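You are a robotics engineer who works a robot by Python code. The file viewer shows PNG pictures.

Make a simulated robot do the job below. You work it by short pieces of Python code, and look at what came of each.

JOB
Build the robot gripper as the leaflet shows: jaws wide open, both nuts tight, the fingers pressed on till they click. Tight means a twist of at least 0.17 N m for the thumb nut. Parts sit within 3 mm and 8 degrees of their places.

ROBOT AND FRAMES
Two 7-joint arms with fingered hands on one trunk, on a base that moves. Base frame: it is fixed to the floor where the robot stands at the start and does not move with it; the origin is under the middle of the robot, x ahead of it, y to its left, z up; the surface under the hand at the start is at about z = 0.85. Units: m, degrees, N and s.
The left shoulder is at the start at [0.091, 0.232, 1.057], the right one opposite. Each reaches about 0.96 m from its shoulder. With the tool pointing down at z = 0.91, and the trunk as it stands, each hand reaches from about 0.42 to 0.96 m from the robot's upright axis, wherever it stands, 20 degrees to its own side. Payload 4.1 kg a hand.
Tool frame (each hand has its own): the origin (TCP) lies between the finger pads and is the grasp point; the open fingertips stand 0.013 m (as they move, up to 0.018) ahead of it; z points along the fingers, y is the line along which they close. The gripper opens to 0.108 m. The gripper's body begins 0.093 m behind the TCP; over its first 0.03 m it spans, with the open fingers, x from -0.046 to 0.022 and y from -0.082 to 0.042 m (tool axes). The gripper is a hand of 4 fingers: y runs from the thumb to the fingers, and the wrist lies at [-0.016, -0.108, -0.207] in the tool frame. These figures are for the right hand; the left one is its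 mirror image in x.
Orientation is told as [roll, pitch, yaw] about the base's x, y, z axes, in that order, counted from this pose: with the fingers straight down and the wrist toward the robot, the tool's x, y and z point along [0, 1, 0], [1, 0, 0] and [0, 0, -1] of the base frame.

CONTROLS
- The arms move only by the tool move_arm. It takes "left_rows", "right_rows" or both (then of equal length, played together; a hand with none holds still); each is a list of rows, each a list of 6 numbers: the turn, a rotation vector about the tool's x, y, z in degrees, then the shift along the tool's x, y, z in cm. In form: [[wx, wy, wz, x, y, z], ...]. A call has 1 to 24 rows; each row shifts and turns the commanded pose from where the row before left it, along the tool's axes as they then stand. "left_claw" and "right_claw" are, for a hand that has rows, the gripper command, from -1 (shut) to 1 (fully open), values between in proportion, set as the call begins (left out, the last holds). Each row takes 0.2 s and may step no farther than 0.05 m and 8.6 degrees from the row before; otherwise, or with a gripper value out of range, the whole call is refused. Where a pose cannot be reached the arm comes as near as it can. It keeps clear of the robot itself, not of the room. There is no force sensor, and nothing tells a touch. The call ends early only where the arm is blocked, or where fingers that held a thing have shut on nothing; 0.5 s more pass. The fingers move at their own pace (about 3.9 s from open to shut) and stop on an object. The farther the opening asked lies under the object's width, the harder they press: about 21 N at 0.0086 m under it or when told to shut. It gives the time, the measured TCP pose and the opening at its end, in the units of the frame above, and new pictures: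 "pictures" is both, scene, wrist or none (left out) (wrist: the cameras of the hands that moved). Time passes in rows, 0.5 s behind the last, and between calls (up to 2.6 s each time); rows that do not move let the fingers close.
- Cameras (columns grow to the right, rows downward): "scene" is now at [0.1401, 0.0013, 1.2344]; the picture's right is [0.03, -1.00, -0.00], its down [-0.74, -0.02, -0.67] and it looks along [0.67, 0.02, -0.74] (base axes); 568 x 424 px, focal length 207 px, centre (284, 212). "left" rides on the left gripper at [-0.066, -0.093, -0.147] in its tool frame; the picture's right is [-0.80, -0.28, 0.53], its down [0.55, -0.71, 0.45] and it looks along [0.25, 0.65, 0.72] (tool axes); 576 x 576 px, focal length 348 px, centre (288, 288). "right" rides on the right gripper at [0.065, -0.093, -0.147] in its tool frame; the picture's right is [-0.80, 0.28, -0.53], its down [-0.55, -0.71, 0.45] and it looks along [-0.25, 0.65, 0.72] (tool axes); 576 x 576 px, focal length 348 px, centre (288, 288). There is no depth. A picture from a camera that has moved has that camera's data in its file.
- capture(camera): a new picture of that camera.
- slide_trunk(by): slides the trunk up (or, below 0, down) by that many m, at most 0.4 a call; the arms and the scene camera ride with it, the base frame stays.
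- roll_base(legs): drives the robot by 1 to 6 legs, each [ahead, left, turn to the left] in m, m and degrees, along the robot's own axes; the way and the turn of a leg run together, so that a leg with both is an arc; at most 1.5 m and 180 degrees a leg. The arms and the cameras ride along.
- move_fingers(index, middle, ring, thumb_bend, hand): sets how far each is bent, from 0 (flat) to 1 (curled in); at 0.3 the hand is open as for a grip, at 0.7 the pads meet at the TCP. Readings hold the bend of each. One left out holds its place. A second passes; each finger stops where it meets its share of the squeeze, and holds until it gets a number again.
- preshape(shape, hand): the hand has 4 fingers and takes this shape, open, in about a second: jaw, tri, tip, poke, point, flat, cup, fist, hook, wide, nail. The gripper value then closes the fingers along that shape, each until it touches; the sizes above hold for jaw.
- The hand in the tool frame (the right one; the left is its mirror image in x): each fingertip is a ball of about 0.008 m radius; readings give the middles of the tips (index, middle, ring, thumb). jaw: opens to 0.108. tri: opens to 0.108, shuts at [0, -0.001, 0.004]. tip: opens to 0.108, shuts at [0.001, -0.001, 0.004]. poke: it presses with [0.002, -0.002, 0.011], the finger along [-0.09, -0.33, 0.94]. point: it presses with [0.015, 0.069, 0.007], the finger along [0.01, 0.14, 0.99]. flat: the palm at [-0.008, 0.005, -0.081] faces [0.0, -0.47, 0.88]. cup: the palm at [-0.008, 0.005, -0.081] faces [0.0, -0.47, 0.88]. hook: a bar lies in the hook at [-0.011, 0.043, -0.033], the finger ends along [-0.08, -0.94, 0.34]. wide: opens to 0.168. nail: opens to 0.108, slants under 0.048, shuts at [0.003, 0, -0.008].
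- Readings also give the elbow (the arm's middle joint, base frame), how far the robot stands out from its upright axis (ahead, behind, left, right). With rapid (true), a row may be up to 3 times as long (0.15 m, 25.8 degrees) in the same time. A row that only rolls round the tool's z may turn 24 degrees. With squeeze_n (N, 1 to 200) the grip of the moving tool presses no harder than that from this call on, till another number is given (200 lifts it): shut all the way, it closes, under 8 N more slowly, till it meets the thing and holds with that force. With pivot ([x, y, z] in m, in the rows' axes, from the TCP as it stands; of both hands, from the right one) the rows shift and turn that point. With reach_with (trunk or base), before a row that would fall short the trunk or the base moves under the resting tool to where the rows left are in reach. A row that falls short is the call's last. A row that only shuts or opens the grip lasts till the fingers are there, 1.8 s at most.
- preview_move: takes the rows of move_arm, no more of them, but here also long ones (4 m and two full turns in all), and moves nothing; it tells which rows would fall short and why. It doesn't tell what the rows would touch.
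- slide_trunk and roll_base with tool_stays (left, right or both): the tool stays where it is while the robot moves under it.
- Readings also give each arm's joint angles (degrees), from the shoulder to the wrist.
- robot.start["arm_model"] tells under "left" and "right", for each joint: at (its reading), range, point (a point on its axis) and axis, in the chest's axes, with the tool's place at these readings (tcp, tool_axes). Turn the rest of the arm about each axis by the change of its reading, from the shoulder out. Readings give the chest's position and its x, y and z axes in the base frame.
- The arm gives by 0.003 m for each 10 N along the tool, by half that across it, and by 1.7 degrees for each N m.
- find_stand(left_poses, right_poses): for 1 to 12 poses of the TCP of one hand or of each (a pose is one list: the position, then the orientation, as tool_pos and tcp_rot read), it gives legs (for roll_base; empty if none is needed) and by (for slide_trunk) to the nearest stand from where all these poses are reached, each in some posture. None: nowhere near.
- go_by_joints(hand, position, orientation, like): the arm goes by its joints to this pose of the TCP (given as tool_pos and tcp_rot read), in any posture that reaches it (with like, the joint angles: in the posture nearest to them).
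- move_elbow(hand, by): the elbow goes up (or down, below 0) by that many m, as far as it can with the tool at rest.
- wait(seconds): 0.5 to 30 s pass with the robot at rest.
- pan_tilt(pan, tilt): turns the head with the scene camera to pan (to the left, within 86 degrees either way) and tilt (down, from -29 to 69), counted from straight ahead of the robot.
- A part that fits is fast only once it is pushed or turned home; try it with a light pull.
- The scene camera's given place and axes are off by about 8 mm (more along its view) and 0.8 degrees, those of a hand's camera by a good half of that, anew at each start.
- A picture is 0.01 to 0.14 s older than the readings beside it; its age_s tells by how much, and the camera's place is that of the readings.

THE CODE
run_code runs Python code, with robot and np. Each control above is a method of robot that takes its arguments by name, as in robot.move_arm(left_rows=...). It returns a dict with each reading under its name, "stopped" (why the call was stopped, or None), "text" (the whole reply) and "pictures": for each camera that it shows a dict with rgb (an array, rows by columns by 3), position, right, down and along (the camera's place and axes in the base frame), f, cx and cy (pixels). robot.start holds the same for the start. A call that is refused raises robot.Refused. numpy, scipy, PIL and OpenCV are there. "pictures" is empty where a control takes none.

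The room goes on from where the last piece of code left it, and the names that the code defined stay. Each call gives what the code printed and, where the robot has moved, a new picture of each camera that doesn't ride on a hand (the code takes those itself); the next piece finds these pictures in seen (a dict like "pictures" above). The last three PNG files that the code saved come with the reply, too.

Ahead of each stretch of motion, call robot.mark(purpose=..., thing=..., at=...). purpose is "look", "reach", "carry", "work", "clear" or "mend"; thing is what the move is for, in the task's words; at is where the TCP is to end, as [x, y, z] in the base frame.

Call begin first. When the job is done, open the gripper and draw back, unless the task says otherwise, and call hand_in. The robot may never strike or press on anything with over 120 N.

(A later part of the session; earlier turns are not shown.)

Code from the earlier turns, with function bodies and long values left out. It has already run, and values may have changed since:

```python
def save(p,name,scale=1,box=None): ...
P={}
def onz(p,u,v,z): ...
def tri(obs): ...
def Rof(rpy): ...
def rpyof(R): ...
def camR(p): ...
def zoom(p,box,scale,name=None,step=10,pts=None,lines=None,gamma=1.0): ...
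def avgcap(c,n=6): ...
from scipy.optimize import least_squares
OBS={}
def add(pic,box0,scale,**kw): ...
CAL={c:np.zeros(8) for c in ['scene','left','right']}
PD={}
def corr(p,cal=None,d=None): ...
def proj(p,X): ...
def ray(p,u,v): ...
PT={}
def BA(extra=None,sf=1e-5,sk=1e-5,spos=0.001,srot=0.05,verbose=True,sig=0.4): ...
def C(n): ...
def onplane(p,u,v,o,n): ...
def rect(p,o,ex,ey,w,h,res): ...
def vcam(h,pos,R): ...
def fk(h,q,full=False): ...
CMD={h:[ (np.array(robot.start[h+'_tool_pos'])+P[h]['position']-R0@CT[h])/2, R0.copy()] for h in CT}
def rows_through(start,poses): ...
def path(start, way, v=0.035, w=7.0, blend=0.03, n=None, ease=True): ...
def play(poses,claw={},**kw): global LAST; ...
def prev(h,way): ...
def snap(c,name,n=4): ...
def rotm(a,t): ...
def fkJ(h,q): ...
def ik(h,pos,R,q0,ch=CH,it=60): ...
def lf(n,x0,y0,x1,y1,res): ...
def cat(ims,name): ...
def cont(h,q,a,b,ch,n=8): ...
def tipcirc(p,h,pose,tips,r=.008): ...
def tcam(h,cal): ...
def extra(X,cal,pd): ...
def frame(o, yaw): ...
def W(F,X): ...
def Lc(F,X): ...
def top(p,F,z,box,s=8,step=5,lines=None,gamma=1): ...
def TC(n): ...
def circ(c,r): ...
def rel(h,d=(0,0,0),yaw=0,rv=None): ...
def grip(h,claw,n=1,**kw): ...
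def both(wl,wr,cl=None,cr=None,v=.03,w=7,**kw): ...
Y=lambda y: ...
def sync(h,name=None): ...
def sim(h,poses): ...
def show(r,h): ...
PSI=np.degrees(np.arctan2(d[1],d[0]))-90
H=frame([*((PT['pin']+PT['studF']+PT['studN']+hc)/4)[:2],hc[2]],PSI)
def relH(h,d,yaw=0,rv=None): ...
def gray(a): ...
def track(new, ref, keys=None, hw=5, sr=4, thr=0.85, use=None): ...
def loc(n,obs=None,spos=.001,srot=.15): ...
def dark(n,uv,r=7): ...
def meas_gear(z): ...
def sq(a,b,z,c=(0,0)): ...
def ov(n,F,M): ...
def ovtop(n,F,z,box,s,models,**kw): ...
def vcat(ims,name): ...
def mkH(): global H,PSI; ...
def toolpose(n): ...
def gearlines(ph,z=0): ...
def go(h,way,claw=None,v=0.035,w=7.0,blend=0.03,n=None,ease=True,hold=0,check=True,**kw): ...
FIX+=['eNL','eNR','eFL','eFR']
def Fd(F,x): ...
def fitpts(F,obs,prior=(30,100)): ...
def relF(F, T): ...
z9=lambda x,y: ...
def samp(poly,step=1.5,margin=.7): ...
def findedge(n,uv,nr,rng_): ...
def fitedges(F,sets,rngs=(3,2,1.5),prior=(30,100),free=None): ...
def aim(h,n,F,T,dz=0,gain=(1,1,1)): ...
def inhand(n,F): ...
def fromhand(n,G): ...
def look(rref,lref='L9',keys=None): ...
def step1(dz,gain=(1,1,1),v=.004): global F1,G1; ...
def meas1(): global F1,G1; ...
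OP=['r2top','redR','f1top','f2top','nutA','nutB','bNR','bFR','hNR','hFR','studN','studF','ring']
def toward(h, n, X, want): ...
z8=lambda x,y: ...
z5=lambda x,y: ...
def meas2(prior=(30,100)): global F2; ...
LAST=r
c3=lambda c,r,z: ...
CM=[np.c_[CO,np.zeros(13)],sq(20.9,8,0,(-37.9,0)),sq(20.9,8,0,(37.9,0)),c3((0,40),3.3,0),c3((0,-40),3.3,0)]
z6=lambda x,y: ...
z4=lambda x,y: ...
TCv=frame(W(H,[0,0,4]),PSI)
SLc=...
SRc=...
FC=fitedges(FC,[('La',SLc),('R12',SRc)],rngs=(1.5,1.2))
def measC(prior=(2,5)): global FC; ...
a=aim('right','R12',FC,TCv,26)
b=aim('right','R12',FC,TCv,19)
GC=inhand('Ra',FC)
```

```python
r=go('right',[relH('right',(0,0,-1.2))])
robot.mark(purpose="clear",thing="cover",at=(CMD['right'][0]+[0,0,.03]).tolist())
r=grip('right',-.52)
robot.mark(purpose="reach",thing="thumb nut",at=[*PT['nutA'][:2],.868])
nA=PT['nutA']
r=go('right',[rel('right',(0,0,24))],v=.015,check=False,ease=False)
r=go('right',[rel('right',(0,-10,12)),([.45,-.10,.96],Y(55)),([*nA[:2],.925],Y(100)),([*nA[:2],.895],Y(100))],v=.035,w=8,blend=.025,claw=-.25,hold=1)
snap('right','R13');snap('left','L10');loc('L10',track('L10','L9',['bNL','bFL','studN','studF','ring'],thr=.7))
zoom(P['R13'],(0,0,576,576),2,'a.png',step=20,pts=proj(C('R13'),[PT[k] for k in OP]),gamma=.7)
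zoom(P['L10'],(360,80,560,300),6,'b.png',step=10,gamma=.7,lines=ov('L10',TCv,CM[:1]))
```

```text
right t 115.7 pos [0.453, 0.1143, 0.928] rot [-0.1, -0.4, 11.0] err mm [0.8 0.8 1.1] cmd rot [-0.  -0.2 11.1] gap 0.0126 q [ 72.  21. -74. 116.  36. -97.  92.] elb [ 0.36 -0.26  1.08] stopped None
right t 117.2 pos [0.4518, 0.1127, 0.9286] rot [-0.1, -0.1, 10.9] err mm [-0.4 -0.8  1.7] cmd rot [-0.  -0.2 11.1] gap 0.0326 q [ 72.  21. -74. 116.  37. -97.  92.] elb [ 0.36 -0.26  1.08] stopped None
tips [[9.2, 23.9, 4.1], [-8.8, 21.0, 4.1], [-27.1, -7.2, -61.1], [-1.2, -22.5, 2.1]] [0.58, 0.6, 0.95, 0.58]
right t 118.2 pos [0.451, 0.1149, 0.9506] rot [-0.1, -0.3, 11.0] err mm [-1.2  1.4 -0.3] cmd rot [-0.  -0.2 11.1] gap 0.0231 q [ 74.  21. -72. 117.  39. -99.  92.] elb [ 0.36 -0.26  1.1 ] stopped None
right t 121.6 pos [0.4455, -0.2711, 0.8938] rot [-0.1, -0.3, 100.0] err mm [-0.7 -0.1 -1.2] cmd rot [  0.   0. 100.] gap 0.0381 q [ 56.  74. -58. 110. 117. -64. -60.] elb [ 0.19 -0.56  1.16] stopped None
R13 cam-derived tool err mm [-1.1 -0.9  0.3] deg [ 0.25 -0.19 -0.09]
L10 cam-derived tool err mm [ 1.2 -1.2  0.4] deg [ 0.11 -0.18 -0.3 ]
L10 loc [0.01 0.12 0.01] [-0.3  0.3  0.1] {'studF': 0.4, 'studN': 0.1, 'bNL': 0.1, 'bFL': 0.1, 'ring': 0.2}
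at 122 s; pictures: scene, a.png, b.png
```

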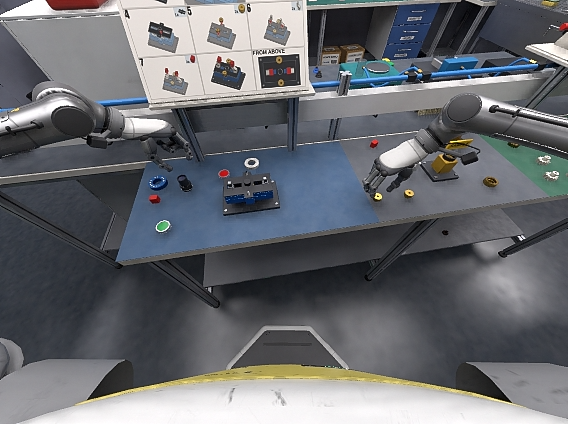

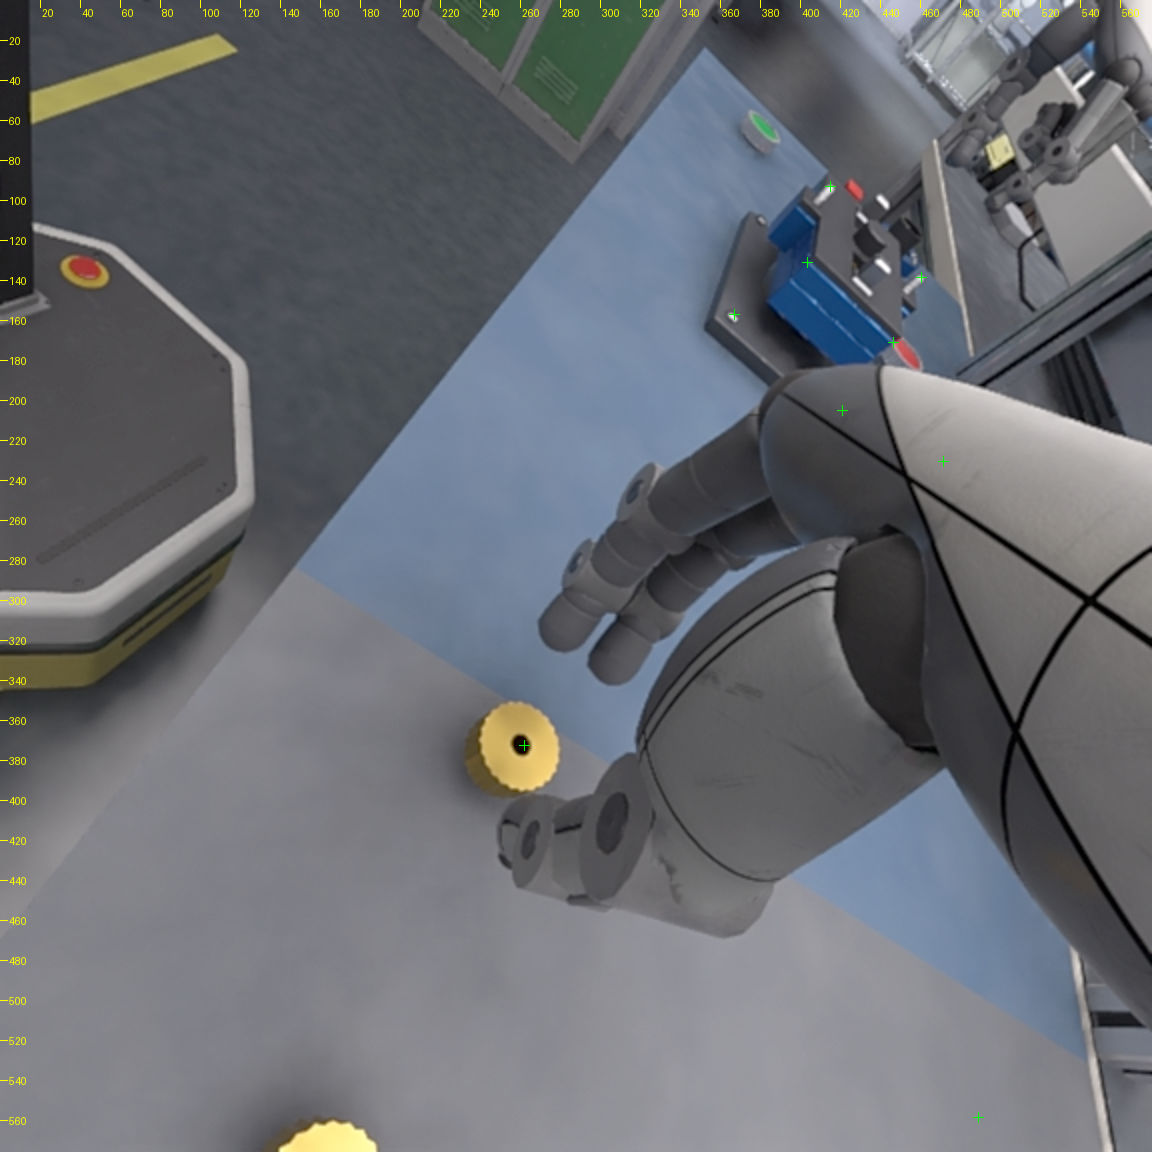

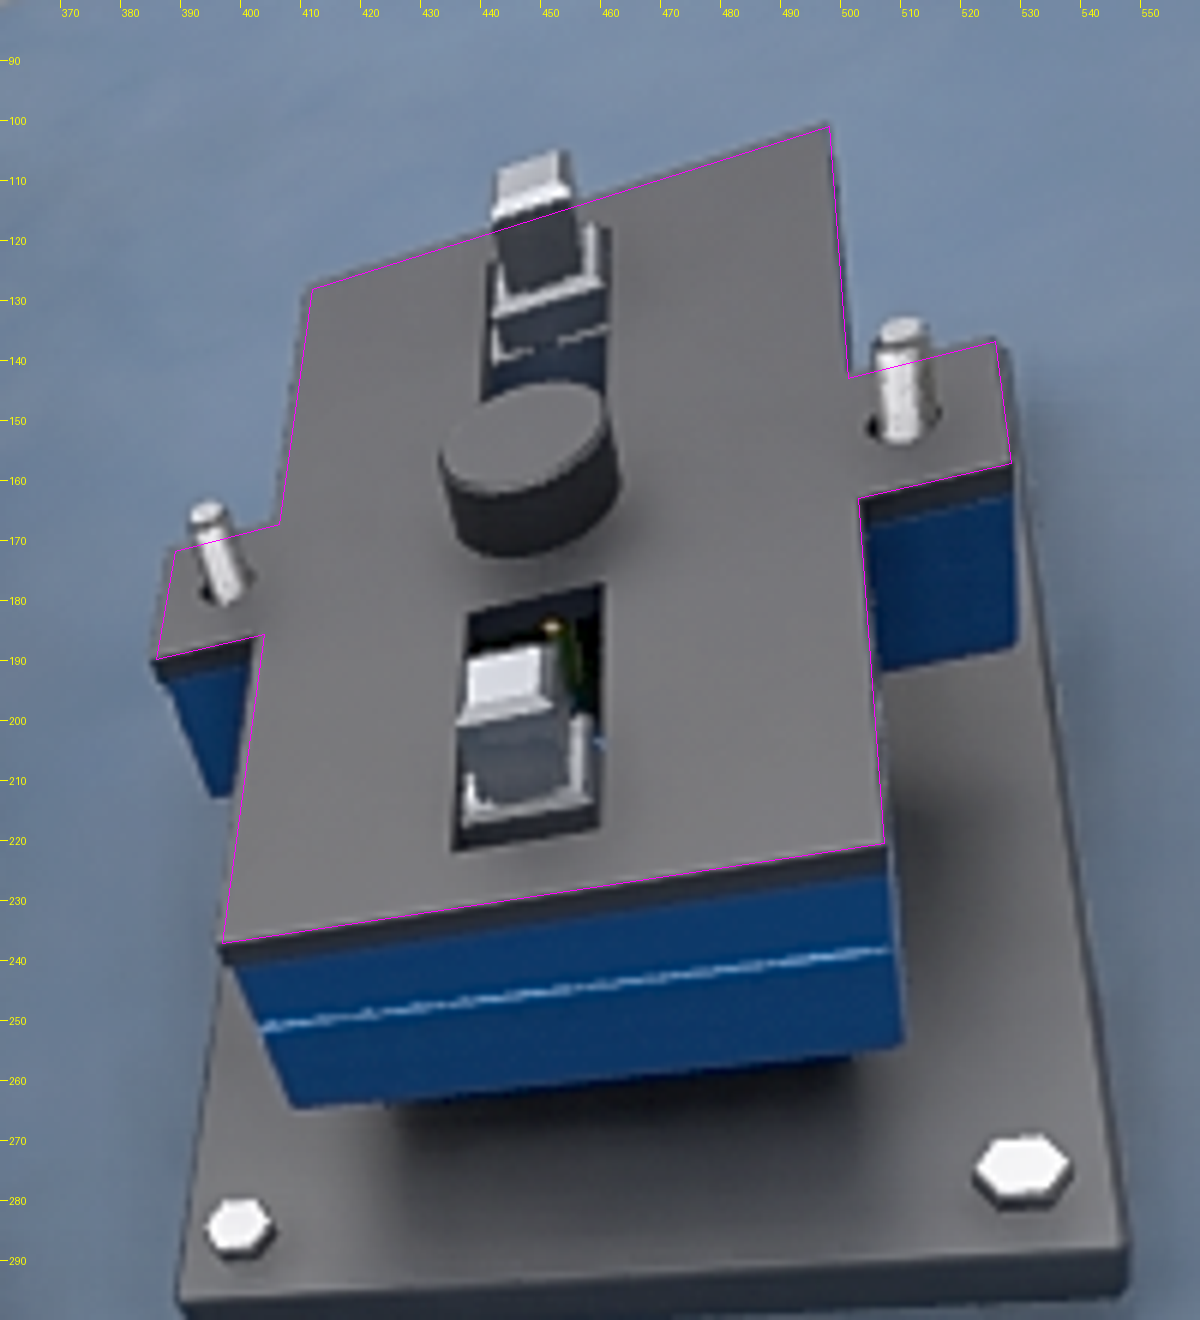

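```python
o=track('L10','L9',['bNL','bFL','studN','studF','ring'],thr=.7)
for k,v in o.items(): OBS[('L10',k)]=v
for k,(x,y,X) in dict(hbN=(906,1043,-67.5),hbF=(290,1108,-67.5),ebN=(1018,645,-11.5),ebF=(211,798,-11.5),pN=(1127,1243,-85),pF=(176,1298,-85)).items():
    uv=(360+x/6,80+y/6);PT[k]=onplane(C('L10'),*uv,W(H,[X,0,0]),H[1][:,0]);OBS[('L10',k)]=uv;print(k,Lc(H,PT[k]).round(1))
LK=['bNL','bFL','hbN','hbF','ebN','ebF','pN','pF']
def lookL(n='La'):
    snap('left',n);PD.pop(n,None);loc(n,track(n,'L10',LK,hw=6))
add('R13',(0,0),2,nutA=(521,745),bNR=(732,316))
loc('R13')
t=toward('right','R13',PT['nutA'],(0,-.8,-1));print((t[0]-CMD['right'][0])*1000)
r=go('right',[t],v=.012,hold=1)
snap('right','Ra');u=dark('Ra',(283,360),8);print(u)
T=tcam('right',CAL['right']);zz=(LAST['right_tool_pos'][2]-PT['nutA'][2]);e=onz(T,*u,zz)*1000;print(e)
if np.hypot(e[0],e[1]+.8)<2.5:
    r=grip('right',-1,n=2,squeeze_n=12)
    snap('right','Ra');print(dark('Ra',(283,360),8))
zoom(P['Ra'],(220,290,350,420),6,'a.png',gamma=.7)
```

```text
hbN [-67.5 -34.7 -29.4]
hbF [-67.5  34.8 -29.4]
ebN [-11.5 -49.5 -23.5]
ebF [-11.5  49.6 -23.6]
pN [-85.  -53.8 -47.2]
pF [-85.   53.4 -47.2]
R13 loc [ 0.1  -0.03  0.03] [ 0.5 -0.2  0.7] {'nutA': 0.1, 'bNR': 0.1}
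[  0.4293   1.7183 -27.3891]
right t 123.0 pos [0.4476, -0.2695, 0.8674] rot [-0.1, -0.3, 100.0] err mm [ 1.  -0.2 -0.2] cmd rot [  0.   0. 100.] gap 0.0381 q [ 54.  72. -59. 109. 115. -63. -61.] elb [ 0.2  -0.56  1.15] stopped None
Ra cam-derived tool err mm [-1.  -1.2  0.5] deg [ 0.26 -0.17 -0.1 ]
(np.float64(284.35806440426586), np.float64(359.822625490797))
[ 0.8858 -1.8944 -2.3716]
right t 124.9 pos [0.4476, -0.2696, 0.8673] rot [-0.1, -0.3, 100.0] err mm [ 1.  -0.3 -0.3] cmd rot [  0.   0. 100.] gap 0.0187 q [ 54.  72. -59. 109. 115. -63. -61.] elb [ 0.2  -0.56  1.15] stopped None
tips [[8.4, 17.3, 4.2], [-10.2, 15.3, 3.9], [-26.6, -7.4, -66.7], [-0.3, -17.6, 2.3]] [0.64, 0.65, 0.99, 0.63]
Ra cam-derived tool err mm [-0.9 -1.2  0.4] deg [ 0.26 -0.16 -0.11]
(np.float64(284.9245836510371), np.float64(356.0505726491545))
at 125 s; pictures: scene, a.png
```

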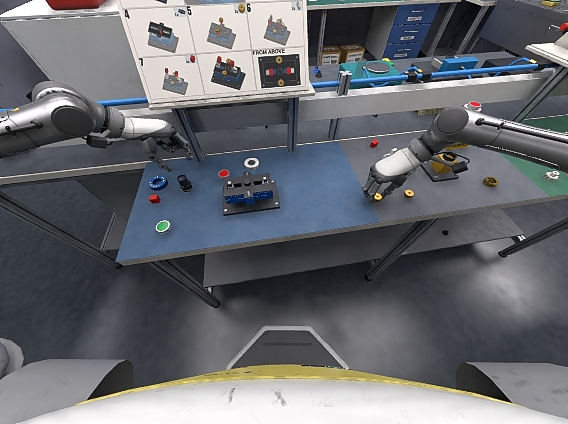

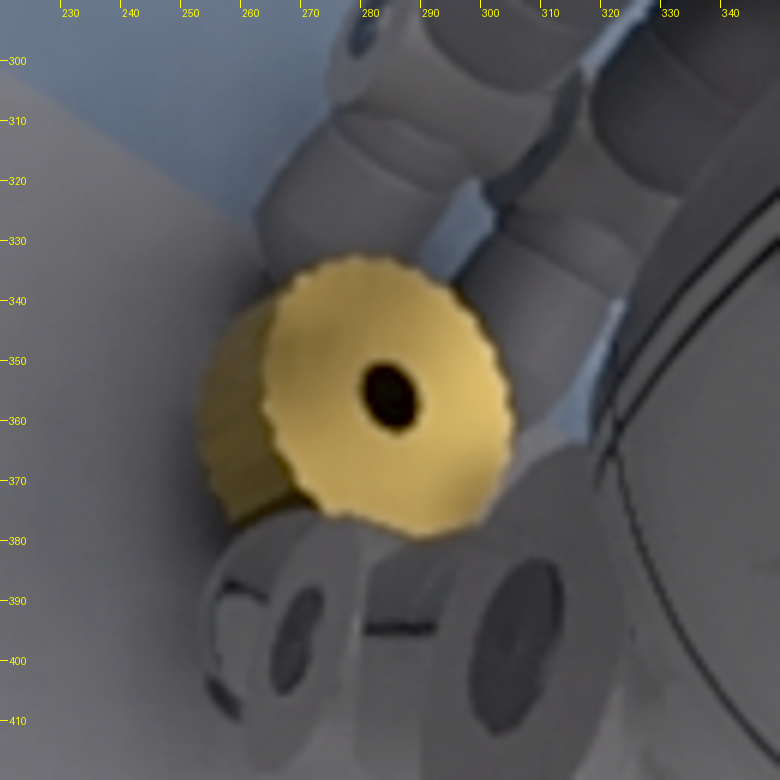

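```python
def pv(way):
    t=robot.preview_move(right_rows=rows_through(CMD['right'],way))['text'];return t.split('\n')[0]
for y0 in[170,150]:
    print(y0,pv([(CMD['right'][0]+[0,0,.08],Y(105)),(W(H,[0,-40,55]),Y(y0)),(W(H,[0,-40,25]),Y(y0))]+[(W(H,[0,-40,25]),Y(y)) for y in range(y0-20,-60,-20)]))
robot.mark(purpose="carry",thing="thumb nut",at=W(H,[0,-40,30]).tolist())
p0=CMD['right'][0]
r=go('right',[(p0+[0,0,.035],Y(100)),([.43,-.12,.965],Y(118)),(W(H,[0,-40,57]),Y(150)),(W(H,[0,-40,41]),Y(150))],v=.032,blend=.02,hold=2)
lookL();snap('right','R14')
zoom(P['La'],(440,40,576,190),7,'a.png',step=10,gamma=.7)
zoom(P['R14'],(0,0,576,576),3,'b.png',step=20,pts=proj(C('R14'),[PT[k] for k in FIX+['redcap','hbN','ebN','pN']]),gamma=.7)
```

```text
170 every row is in reach
150 every row is in reach
right t 129.0 pos [0.4132, 0.1097, 0.9525] rot [-0.2, 0.0, 149.9] err mm [0.2 0.2 0.5] cmd rot [  0.   0. 150.] gap 0.0184 q [ 82.  22. -63.  89. 117. -85. -68.] elb [ 0.37 -0.25  1.15] stopped None
La cam-derived tool err mm [ 0.8 -0.3  0.4] deg [ 0.04 -0.15 -0.21]
La loc [0.05 0.05 0.  ] [-0.1  0.3  0.1] {'bNL': 0.1, 'bFL': 0.0, 'hbN': 0.4, 'hbF': 0.1, 'ebN': 0.2, 'ebF': 0.2, 'pN': 0.2, 'pF': 0.1}
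R14 cam-derived tool err mm [-0.2  0.9  1.6] deg [ 0.18  0.03 -0.03]
at 129 s; pictures: scene, a.png, b.png
```

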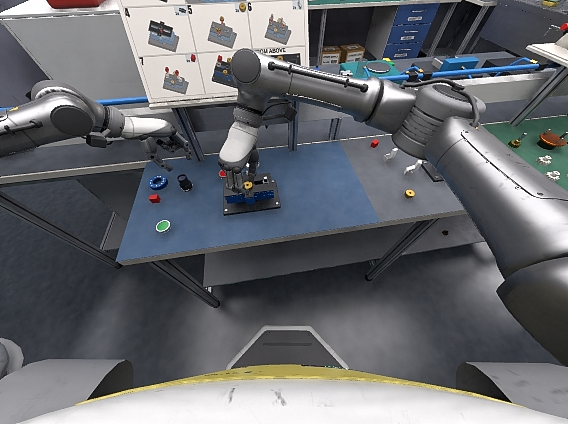

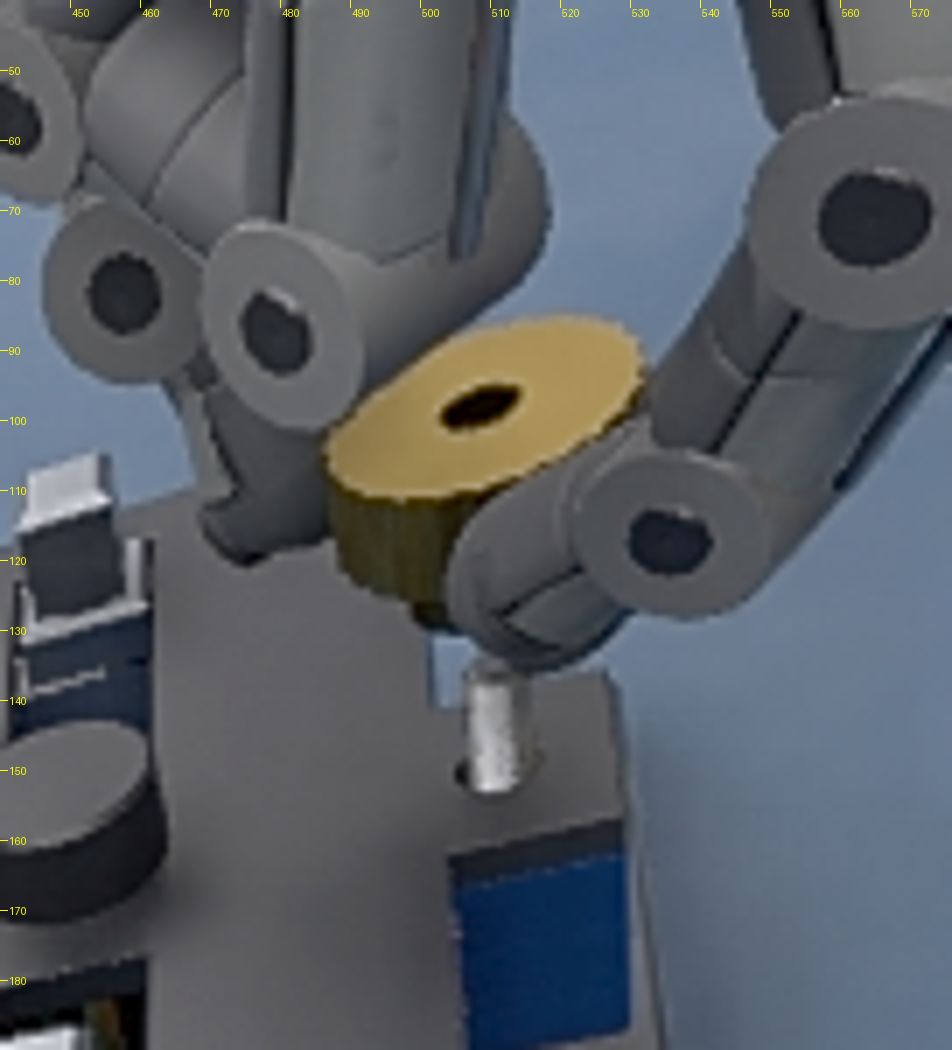

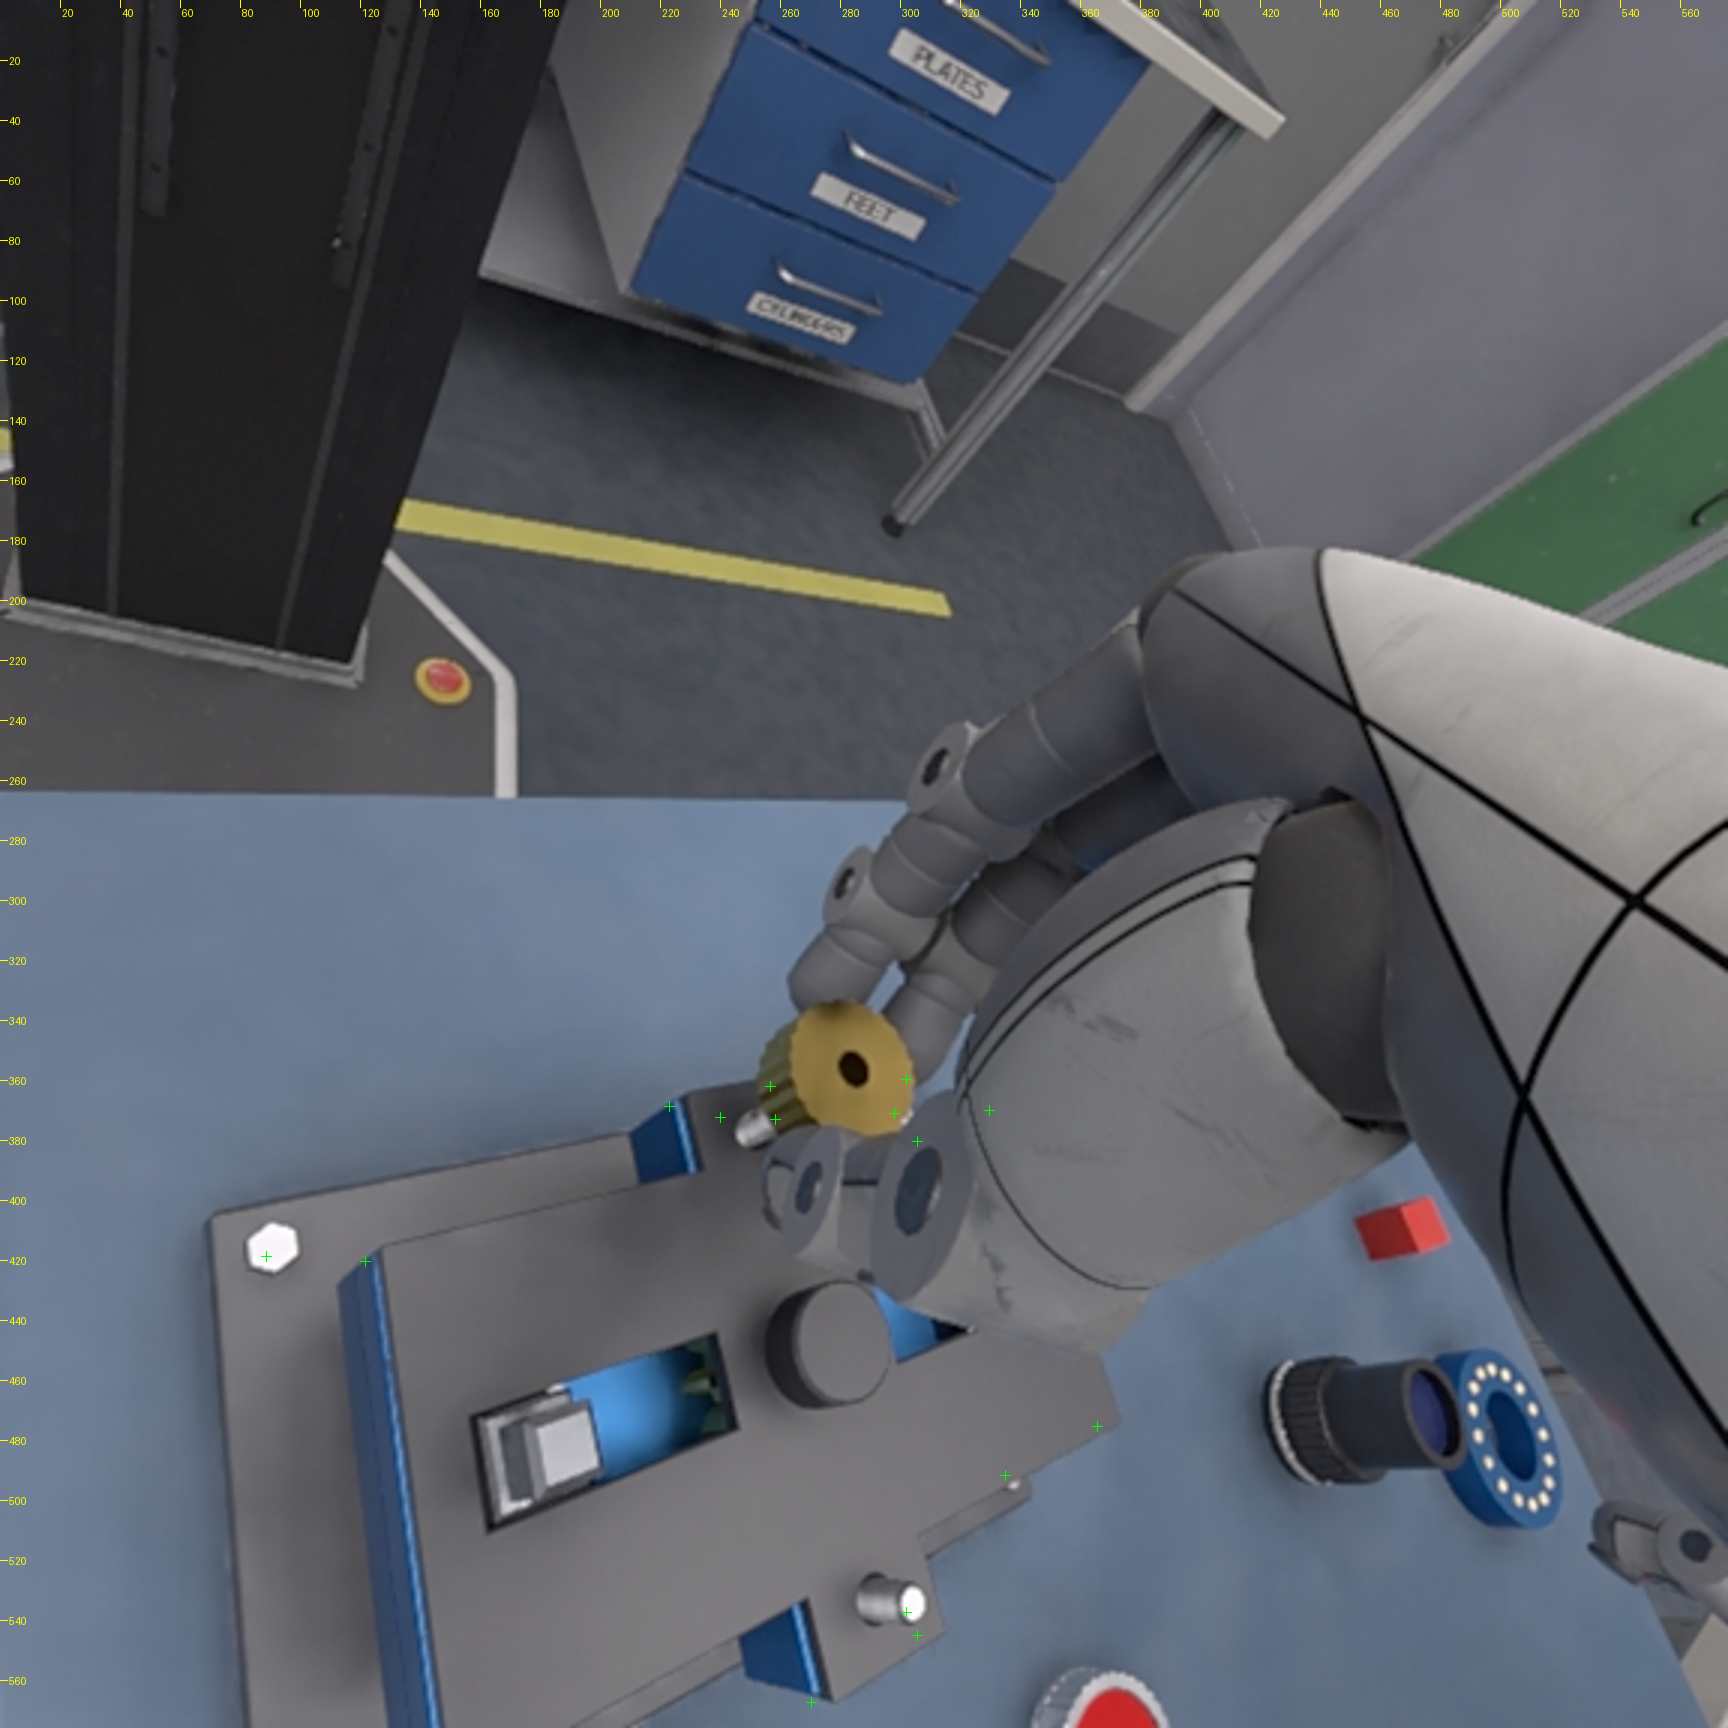

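```python
CO=np.array([(67.6,34.7),(11.7,34.7),(11.7,49.7),(-11.7,49.7),(-11.7,34.7),(-67.6,34.7),(-67.6,-34.7),(-11.7,-34.7),(-11.7,-49.7),(11.7,-49.7),(11.7,-34.7),(67.6,-34.7),(67.6,34.7)])
Fc=fitedges(TCv,[('L10',samp(np.c_[CO,np.zeros(13)]))],rngs=(1.5,1.2),prior=(.05,.3));print(relF(Fc,TCv))
Fc=frame(W(H,[0,0,4]),PSI)
for k,X in dict(kNR=(67.6,-34.7),kFR=(67.6,34.7),kNL=(-67.6,-34.7),kFL=(-67.6,34.7),keFR=(11.7,49.7),keFL=(-11.7,49.7),keNR=(11.7,-49.7),keNL=(-11.7,-49.7),kiFR=(11.7,34.7),kiNR=(11.7,-34.7),kiFL=(-11.7,34.7),kiNL=(-11.7,-34.7)).items(): PT[k]=W(Fc,[*X,0])
add('R14',(0,0),3,bNR=(273,1247),studF=(913,1603),kNR=(381,1249),kFL=(1121,1421),keFR=(835,1701),keFL=(945,1631),keNR=(685,1095),kiFR=(809,1595),kiNR=(705,1169))
loc('R14',spos=.0015)
def meas_nut(n,zguess,c=(0,-40)):
    u=dark(n,(284.5,357),8);X0=onz(C(n),*u,H[0][2]+zguess/1000);ul=dark('La',proj(C('La'),X0),8)
    X,res=tri([(C(n),*u),(C('La'),*ul)]);g=Lc(H,X);tp,tR=toolpose(n);print('nut top',g,res,'in tool',tR.T@(X-tp)*1000,np.round(u,2));return g
g=meas_nut('R14',43)
cat([top(C(n),H,g[2],(-18,-58,18,-22),20,gamma=.7,lines=[circ(g,12.6),circ([0,-40],2.5)]) for n in ['La','R14']],'a.png')
```

```text
edge fit n [285] med 0.17
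(array([-2.1904,  0.075 ,  2.2639]), array([-0.0023, -0.016 , -0.152 ]))
R14 loc [-0.02 -0.08 -0.12] [ 0.5 -1.2 -1.5] {'bNR': 1.3, 'studF': 1.6, 'kNR': 0.6, 'kFL': 0.4, 'keFR': 0.4, 'keFL': 0.2, 'keNR': 1.1, 'kiFR': 0.3, 'kiNR': 0.4}
nut top [  1.4817 -40.1861  43.33  ] [array([-0. , -0.1]), array([-0.1,  0. ])] in tool [ 1.3855 -0.0845 -2.2616] [284.52 356.42]
at 129 s; pictures: a.png
```

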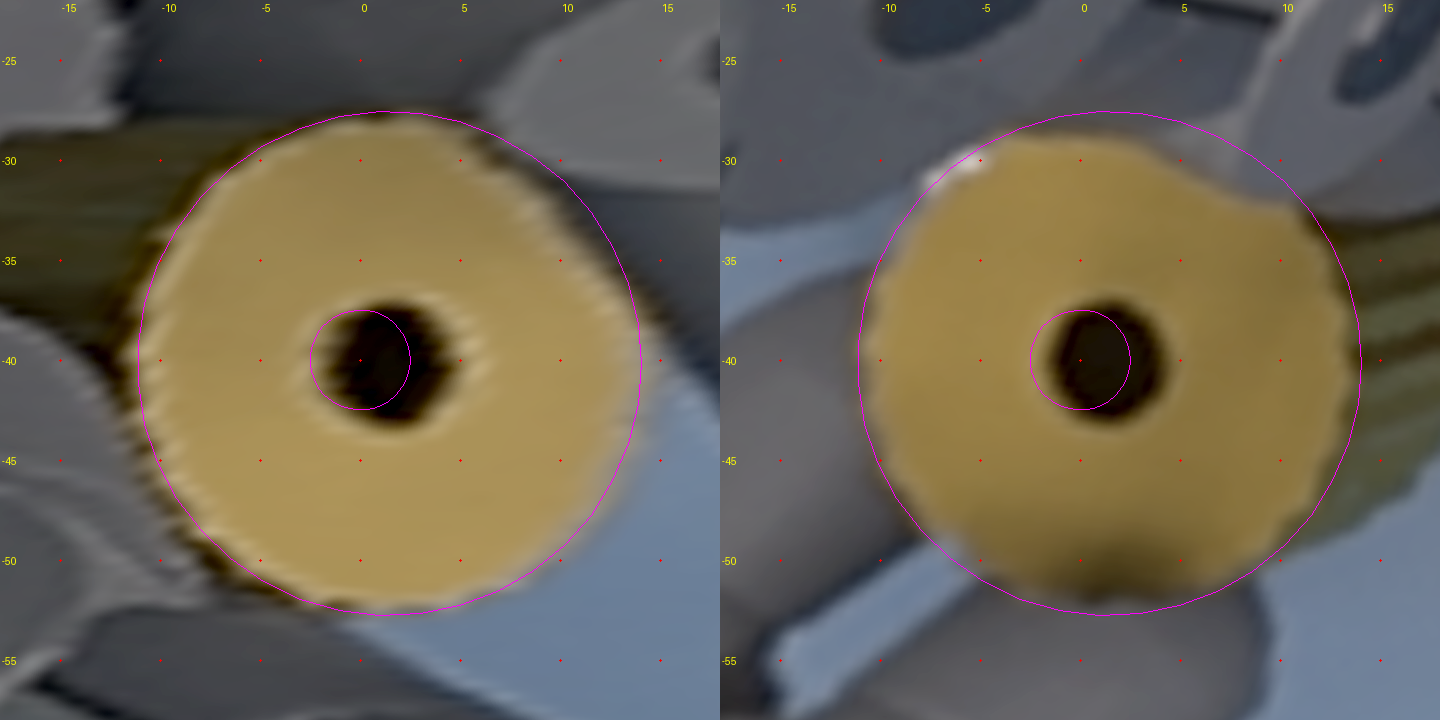

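```python
KC=dict(kNR=(67.6,-34.7),kFR=(67.6,34.7),kNL=(-67.6,-34.7),kFL=(-67.6,34.7),keFR=(11.7,49.7),keFL=(-11.7,49.7),keNR=(11.7,-49.7),keNL=(-11.7,-49.7),kiFR=(11.7,34.7),kiNR=(11.7,-34.7),kiFL=(-11.7,34.7),kiNL=(-11.7,-34.7))
Fl=fitedges(TCv,[('L10',samp(np.c_[CO,np.zeros(13)]))],rngs=(1.5,1.2),prior=(.05,.3))
uvl={k:proj(C('L10'),W(Fl,[*X,0])) for k,X in KC.items()}
o14={k:uv for (p,k),uv in OBS.items() if p=='R14'}
def f(x):
    F=frame(W(H,[x[6],x[7],4+x[8]]),PSI+x[9]);c=corr(P['R14'],None,x[:6]/1000)
    r=[(proj(c,W(F,[*KC[k],0]) if k in KC else PT[k])-uv)/(.4 if k in KC else .2) for k,uv in o14.items()]+[(proj(C('L10'),W(F,[*KC[k],0]))-uvl[k])/.5 for k in KC]
    return np.concatenate(r+[x/np.r_[[2.5]*3,[1.5]*3,1,1,.3,.7]])
s=least_squares(f,np.zeros(10));x=s.x;print(x,s.cost)
Fc=frame(W(H,[x[6],x[7],4+x[8]]),PSI+x[9])
for k in KC: PT[k]=W(Fc,[*KC[k],0])
loc('R14',spos=.0015);g=meas_nut('R14',43)
print('right post top',Lc(H,tri([(C('R14'),566/3,1444/3),(C('L10'),360+528/6,80+176/6)])[0]))
print('left pad',tri([(C('R14'),1424/3,1223/3),(C('S3'),313/3,574/3),(C('scene'),90+140/6,160+357/6)]))
```

```text
edge fit n [285] med 0.17
[-0.1363 -2.8284 -0.1955  0.6857 -0.8248 -0.8983 -0.3637  0.3452  0.6923  0.1072] 22.03357590694946
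R14 loc [-0.05 -0.11 -0.04] [ 0.8 -0.8 -0.7] {'bNR': 0.6, 'studF': 0.1, 'kNR': 0.3, 'kFL': 0.2, 'keFR': 0.4, 'keFL': 0.0, 'keNR': 1.0, 'kiFR': 0.1, 'kiNR': 0.6}
nut top [  0.9398 -40.0939  43.6404] [array([-0.1, -0.3]), array([-0.2,  0.1])] in tool [ 1.274   0.2209 -1.8842] [284.52 356.42]
right post top [50.5321  0.0039 20.7997]
left pad (array([0.4404, 0.4087, 0.8713]), [array([-0.4, -0. ]), array([-0.7, -0.2]), array([0.4, 0.1])])
at 129 s; pictures: none, as the robot has not moved
```

```python
def lookR(ref,n='Ra',**kw):
    snap('right',n);PD.pop(n,None);loc(n,track(n,ref,None,sr=5,**kw),spos=.0015)
r=go('right',[relH('right',(-.7,0,-6.8))],v=.004,ease=False,hold=1)
lookL();lookR('R14');g=meas_nut('Ra',36.8)
cat([zoom(P['La'],(460,70,560,180),7,gamma=.7),zoom(P['Ra'],(220,300,330,410),7,gamma=.7)],'a.png')
```

```text
right t 130.1 pos [0.4139, 0.1101, 0.9444] rot [-0.2, 0.0, 149.9] err mm [ 1.1 -0.1 -0.8] cmd rot [  0.   0. 150.] gap 0.0184 q [ 81.  21. -63.  89. 116. -84. -68.] elb [ 0.37 -0.25  1.15] stopped None
La cam-derived tool err mm [ 0.9 -0.5  0.5] deg [ 0.04 -0.16 -0.22]
La loc [ 0.05  0.1  -0.  ] [0.1 0.4 0.3] {'bNL': 0.1, 'bFL': 0.1, 'hbN': 1.1, 'hbF': 0.4, 'ebN': 0.3, 'ebF': 0.3, 'pN': 0.2, 'pF': 0.0}
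Ra cam-derived tool err mm [ 0.3 -1.2  0.5] deg [ 0.12  0.08 -0.03]
Ra loc [-0.03 -0.07 -0.05] [0.6 0.7 0.2] {'bNR': 0.7, 'studF': 0.1, 'kNR': 0.5, 'kFL': 0.2, 'keFL': 0.4, 'keNR': 1.0, 'kiFR': 0.2, 'kiNR': 0.8}
nut top [  0.9292 -39.8998  36.858 ] [array([-0.1, -0.3]), array([-0.2,  0.1])] in tool [ 1.353   0.1212 -2.0581] [284.52 356.42]
at 130 s; pictures: scene, a.png
```

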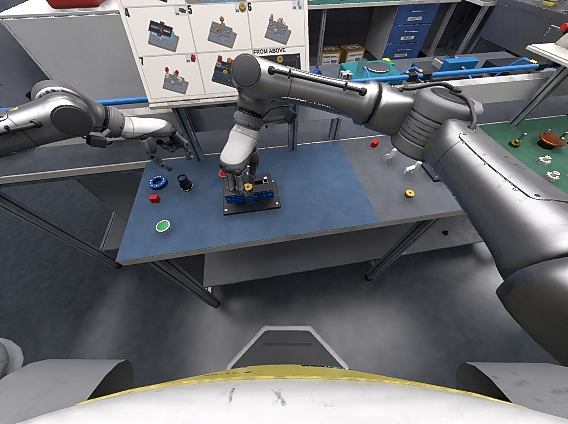

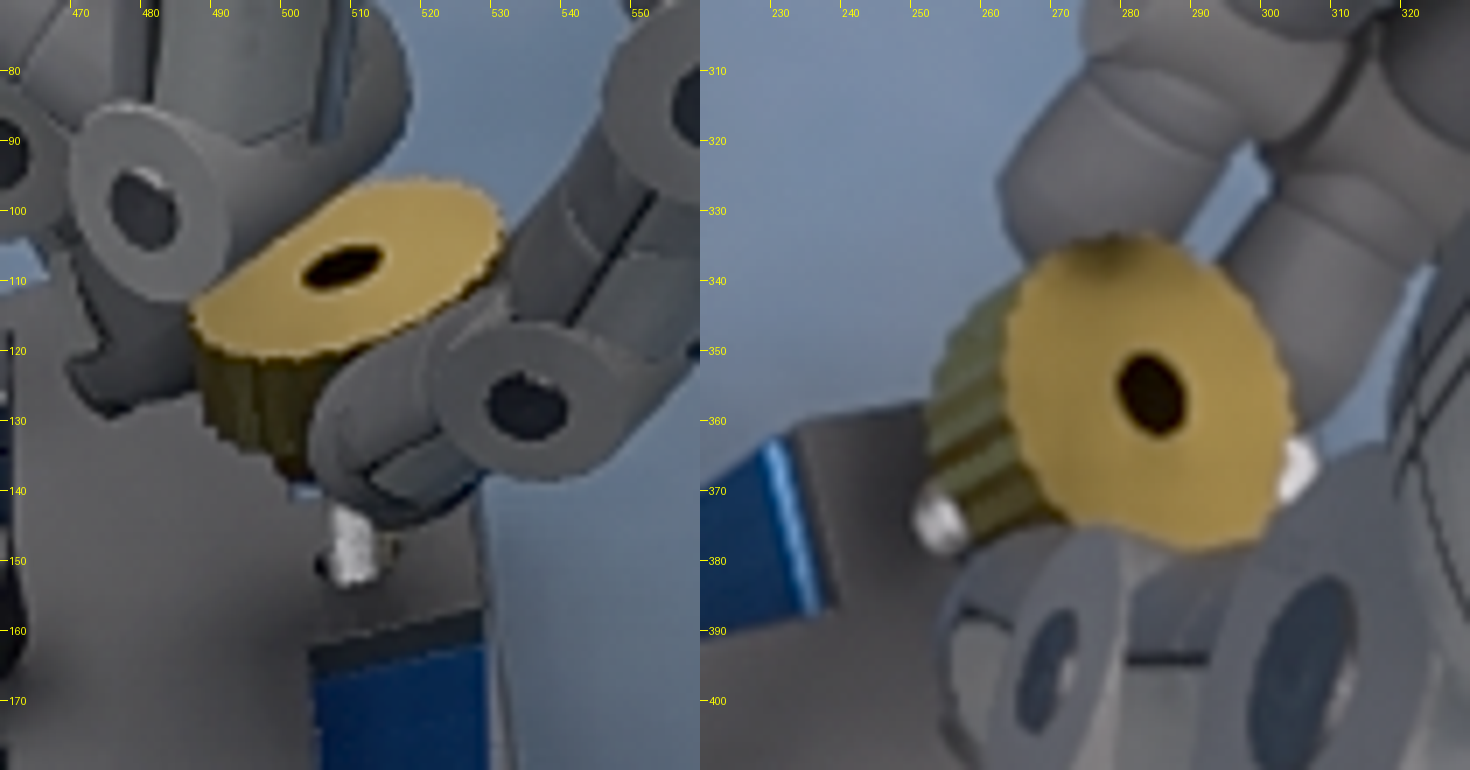

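```python
print(proj(C('Ra'),W(H,[0,-40,5])))
r=play({'right':[relH('right',(-.9,0,0)),relH('right',(-.9,0,-.5)),relH('right',(-.9,0,-2.2)),relH('right',(-.9,0,-4))]})
lookL();lookR('R14');g=meas_nut('Ra',33)
cat([zoom(P['La'],(460,70,560,180),7,gamma=.7),zoom(P['Ra'],(220,300,330,410),7,gamma=.7)],'a.png')
```

```text
[255.7677 372.889 ]
right t 131.4 pos [0.4133, 0.1103, 0.9404] rot [-0.2, 0.0, 149.9] err mm [ 0.6 -0.8 -0.8] cmd rot [  0.   0. 150.] gap 0.0184 q [ 81.  21. -64.  89. 116. -84. -68.] elb [ 0.37 -0.25  1.14] stopped None
La cam-derived tool err mm [ 0.8 -0.4  0.6] deg [ 0.04 -0.16 -0.22]
La loc [ 0.04  0.03 -0.03] [-0.1  0.5  0.2] {'bFL': 0.1, 'hbF': 0.4, 'ebN': 0.1, 'ebF': 0.2, 'pN': 0.1, 'pF': 0.1}
Ra cam-derived tool err mm [-0.7 -0.2  1.3] deg [0.18 0.04 0.06]
Ra loc [-0.07 -0.02 -0.14] [ 1.  -0.8 -0.5] {'bNR': 0.9, 'studF': 0.2, 'kNR': 0.3, 'kFL': 0.2, 'keFL': 0.7, 'keNR': 1.1, 'kiFR': 0.2, 'kiNR': 0.1}
nut top [  0.7437 -40.4449  33.2306] [array([-0. , -0.2]), array([-0.1,  0.1])] in tool [ 1.4891 -0.1203 -2.3508] [284.44 356.38]
at 131 s; pictures: scene, a.png
```

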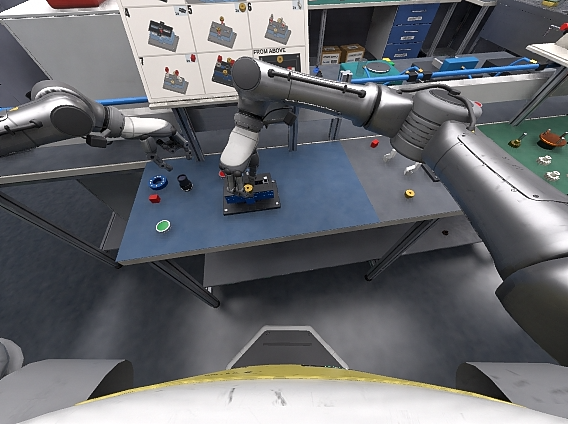

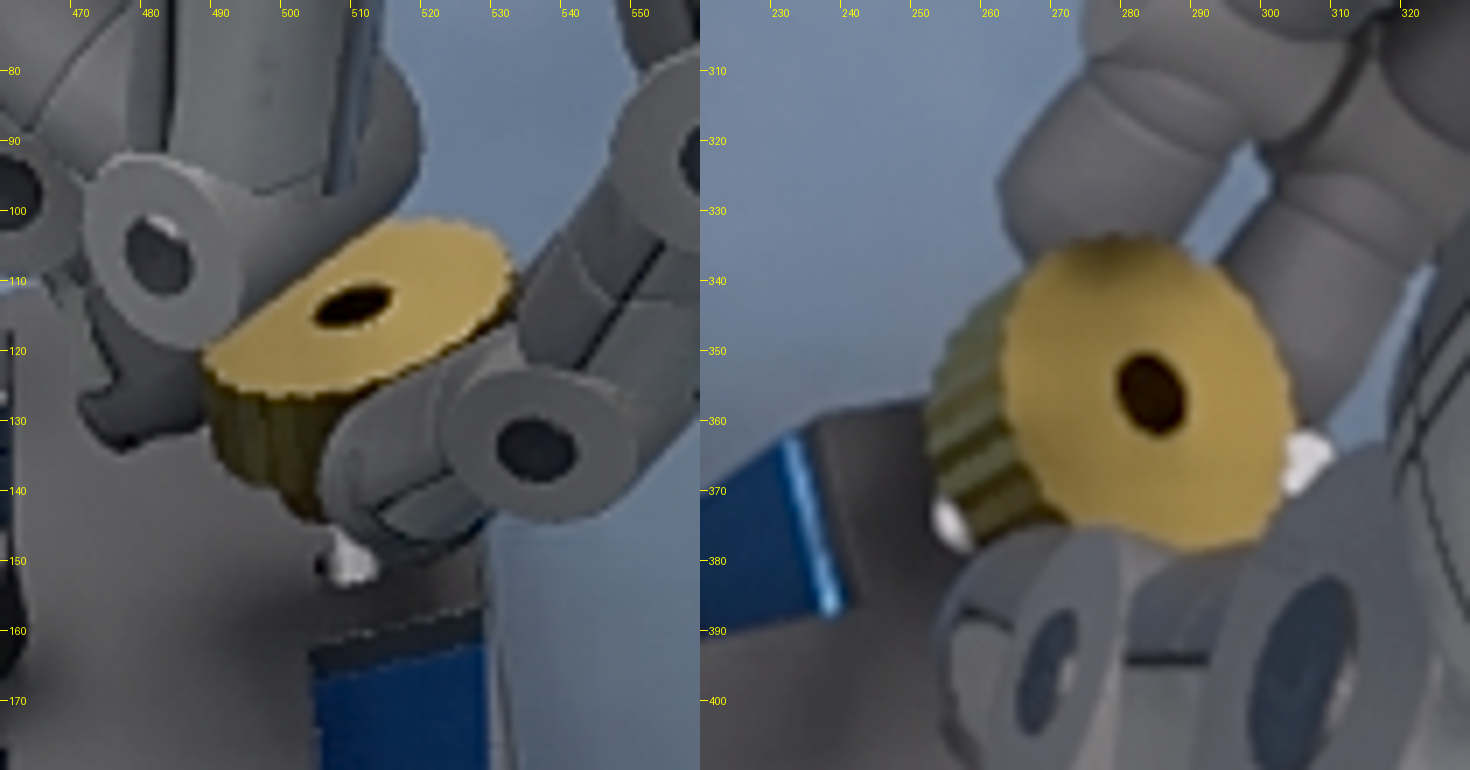

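```python
LK=['bNL','bFL','hbF','ebN','ebF','pN','pF']
r=play({'right':[relH('right',(-.2,.2,-1.5)),relH('right',(-.2,.2,-3))]})
lookL();lookR('R14');g=meas_nut('Ra',30.5)
cat([zoom(P['La'],(460,70,560,180),7,gamma=.7),zoom(P['Ra'],(220,300,330,410),7,gamma=.7)],'a.png')
```

```text
right t 132.3 pos [0.4131, 0.11, 0.938] rot [-0.2, 0.0, 149.9] err mm [ 0.2 -1.3 -0.2] cmd rot [  0.   0. 150.] gap 0.0181 q [ 80.  21. -64.  89. 116. -84. -68.] elb [ 0.37 -0.25  1.14] stopped None
La cam-derived tool err mm [ 0.8 -0.5  0.5] deg [ 0.04 -0.16 -0.22]
La loc [ 0.04  0.03 -0.02] [-0.1  0.5  0.2] {'bFL': 0.1, 'hbF': 0.4, 'ebN': 0.1, 'ebF': 0.1, 'pN': 0.0, 'pF': 0.1}
Ra cam-derived tool err mm [ 0.3 -0.   2.4] deg [ 0.17  0.02 -0.05]
Ra loc [-0.09 -0.02 -0.03] [ 0.3 -0.8 -1.3] {'bNR': 0.8, 'studF': 0.1, 'kNR': 0.3, 'kFL': 0.2, 'keFL': 0.8, 'keNR': 1.0, 'kiFR': 0.3}
nut top [  1.3481 -39.4923  31.9228] [array([0.1, 0.4]), array([ 0.4, -0.2])] in tool [ 1.6974 -1.0636 -3.8544] [285.01 356.27]
at 132 s; pictures: scene, a.png
```

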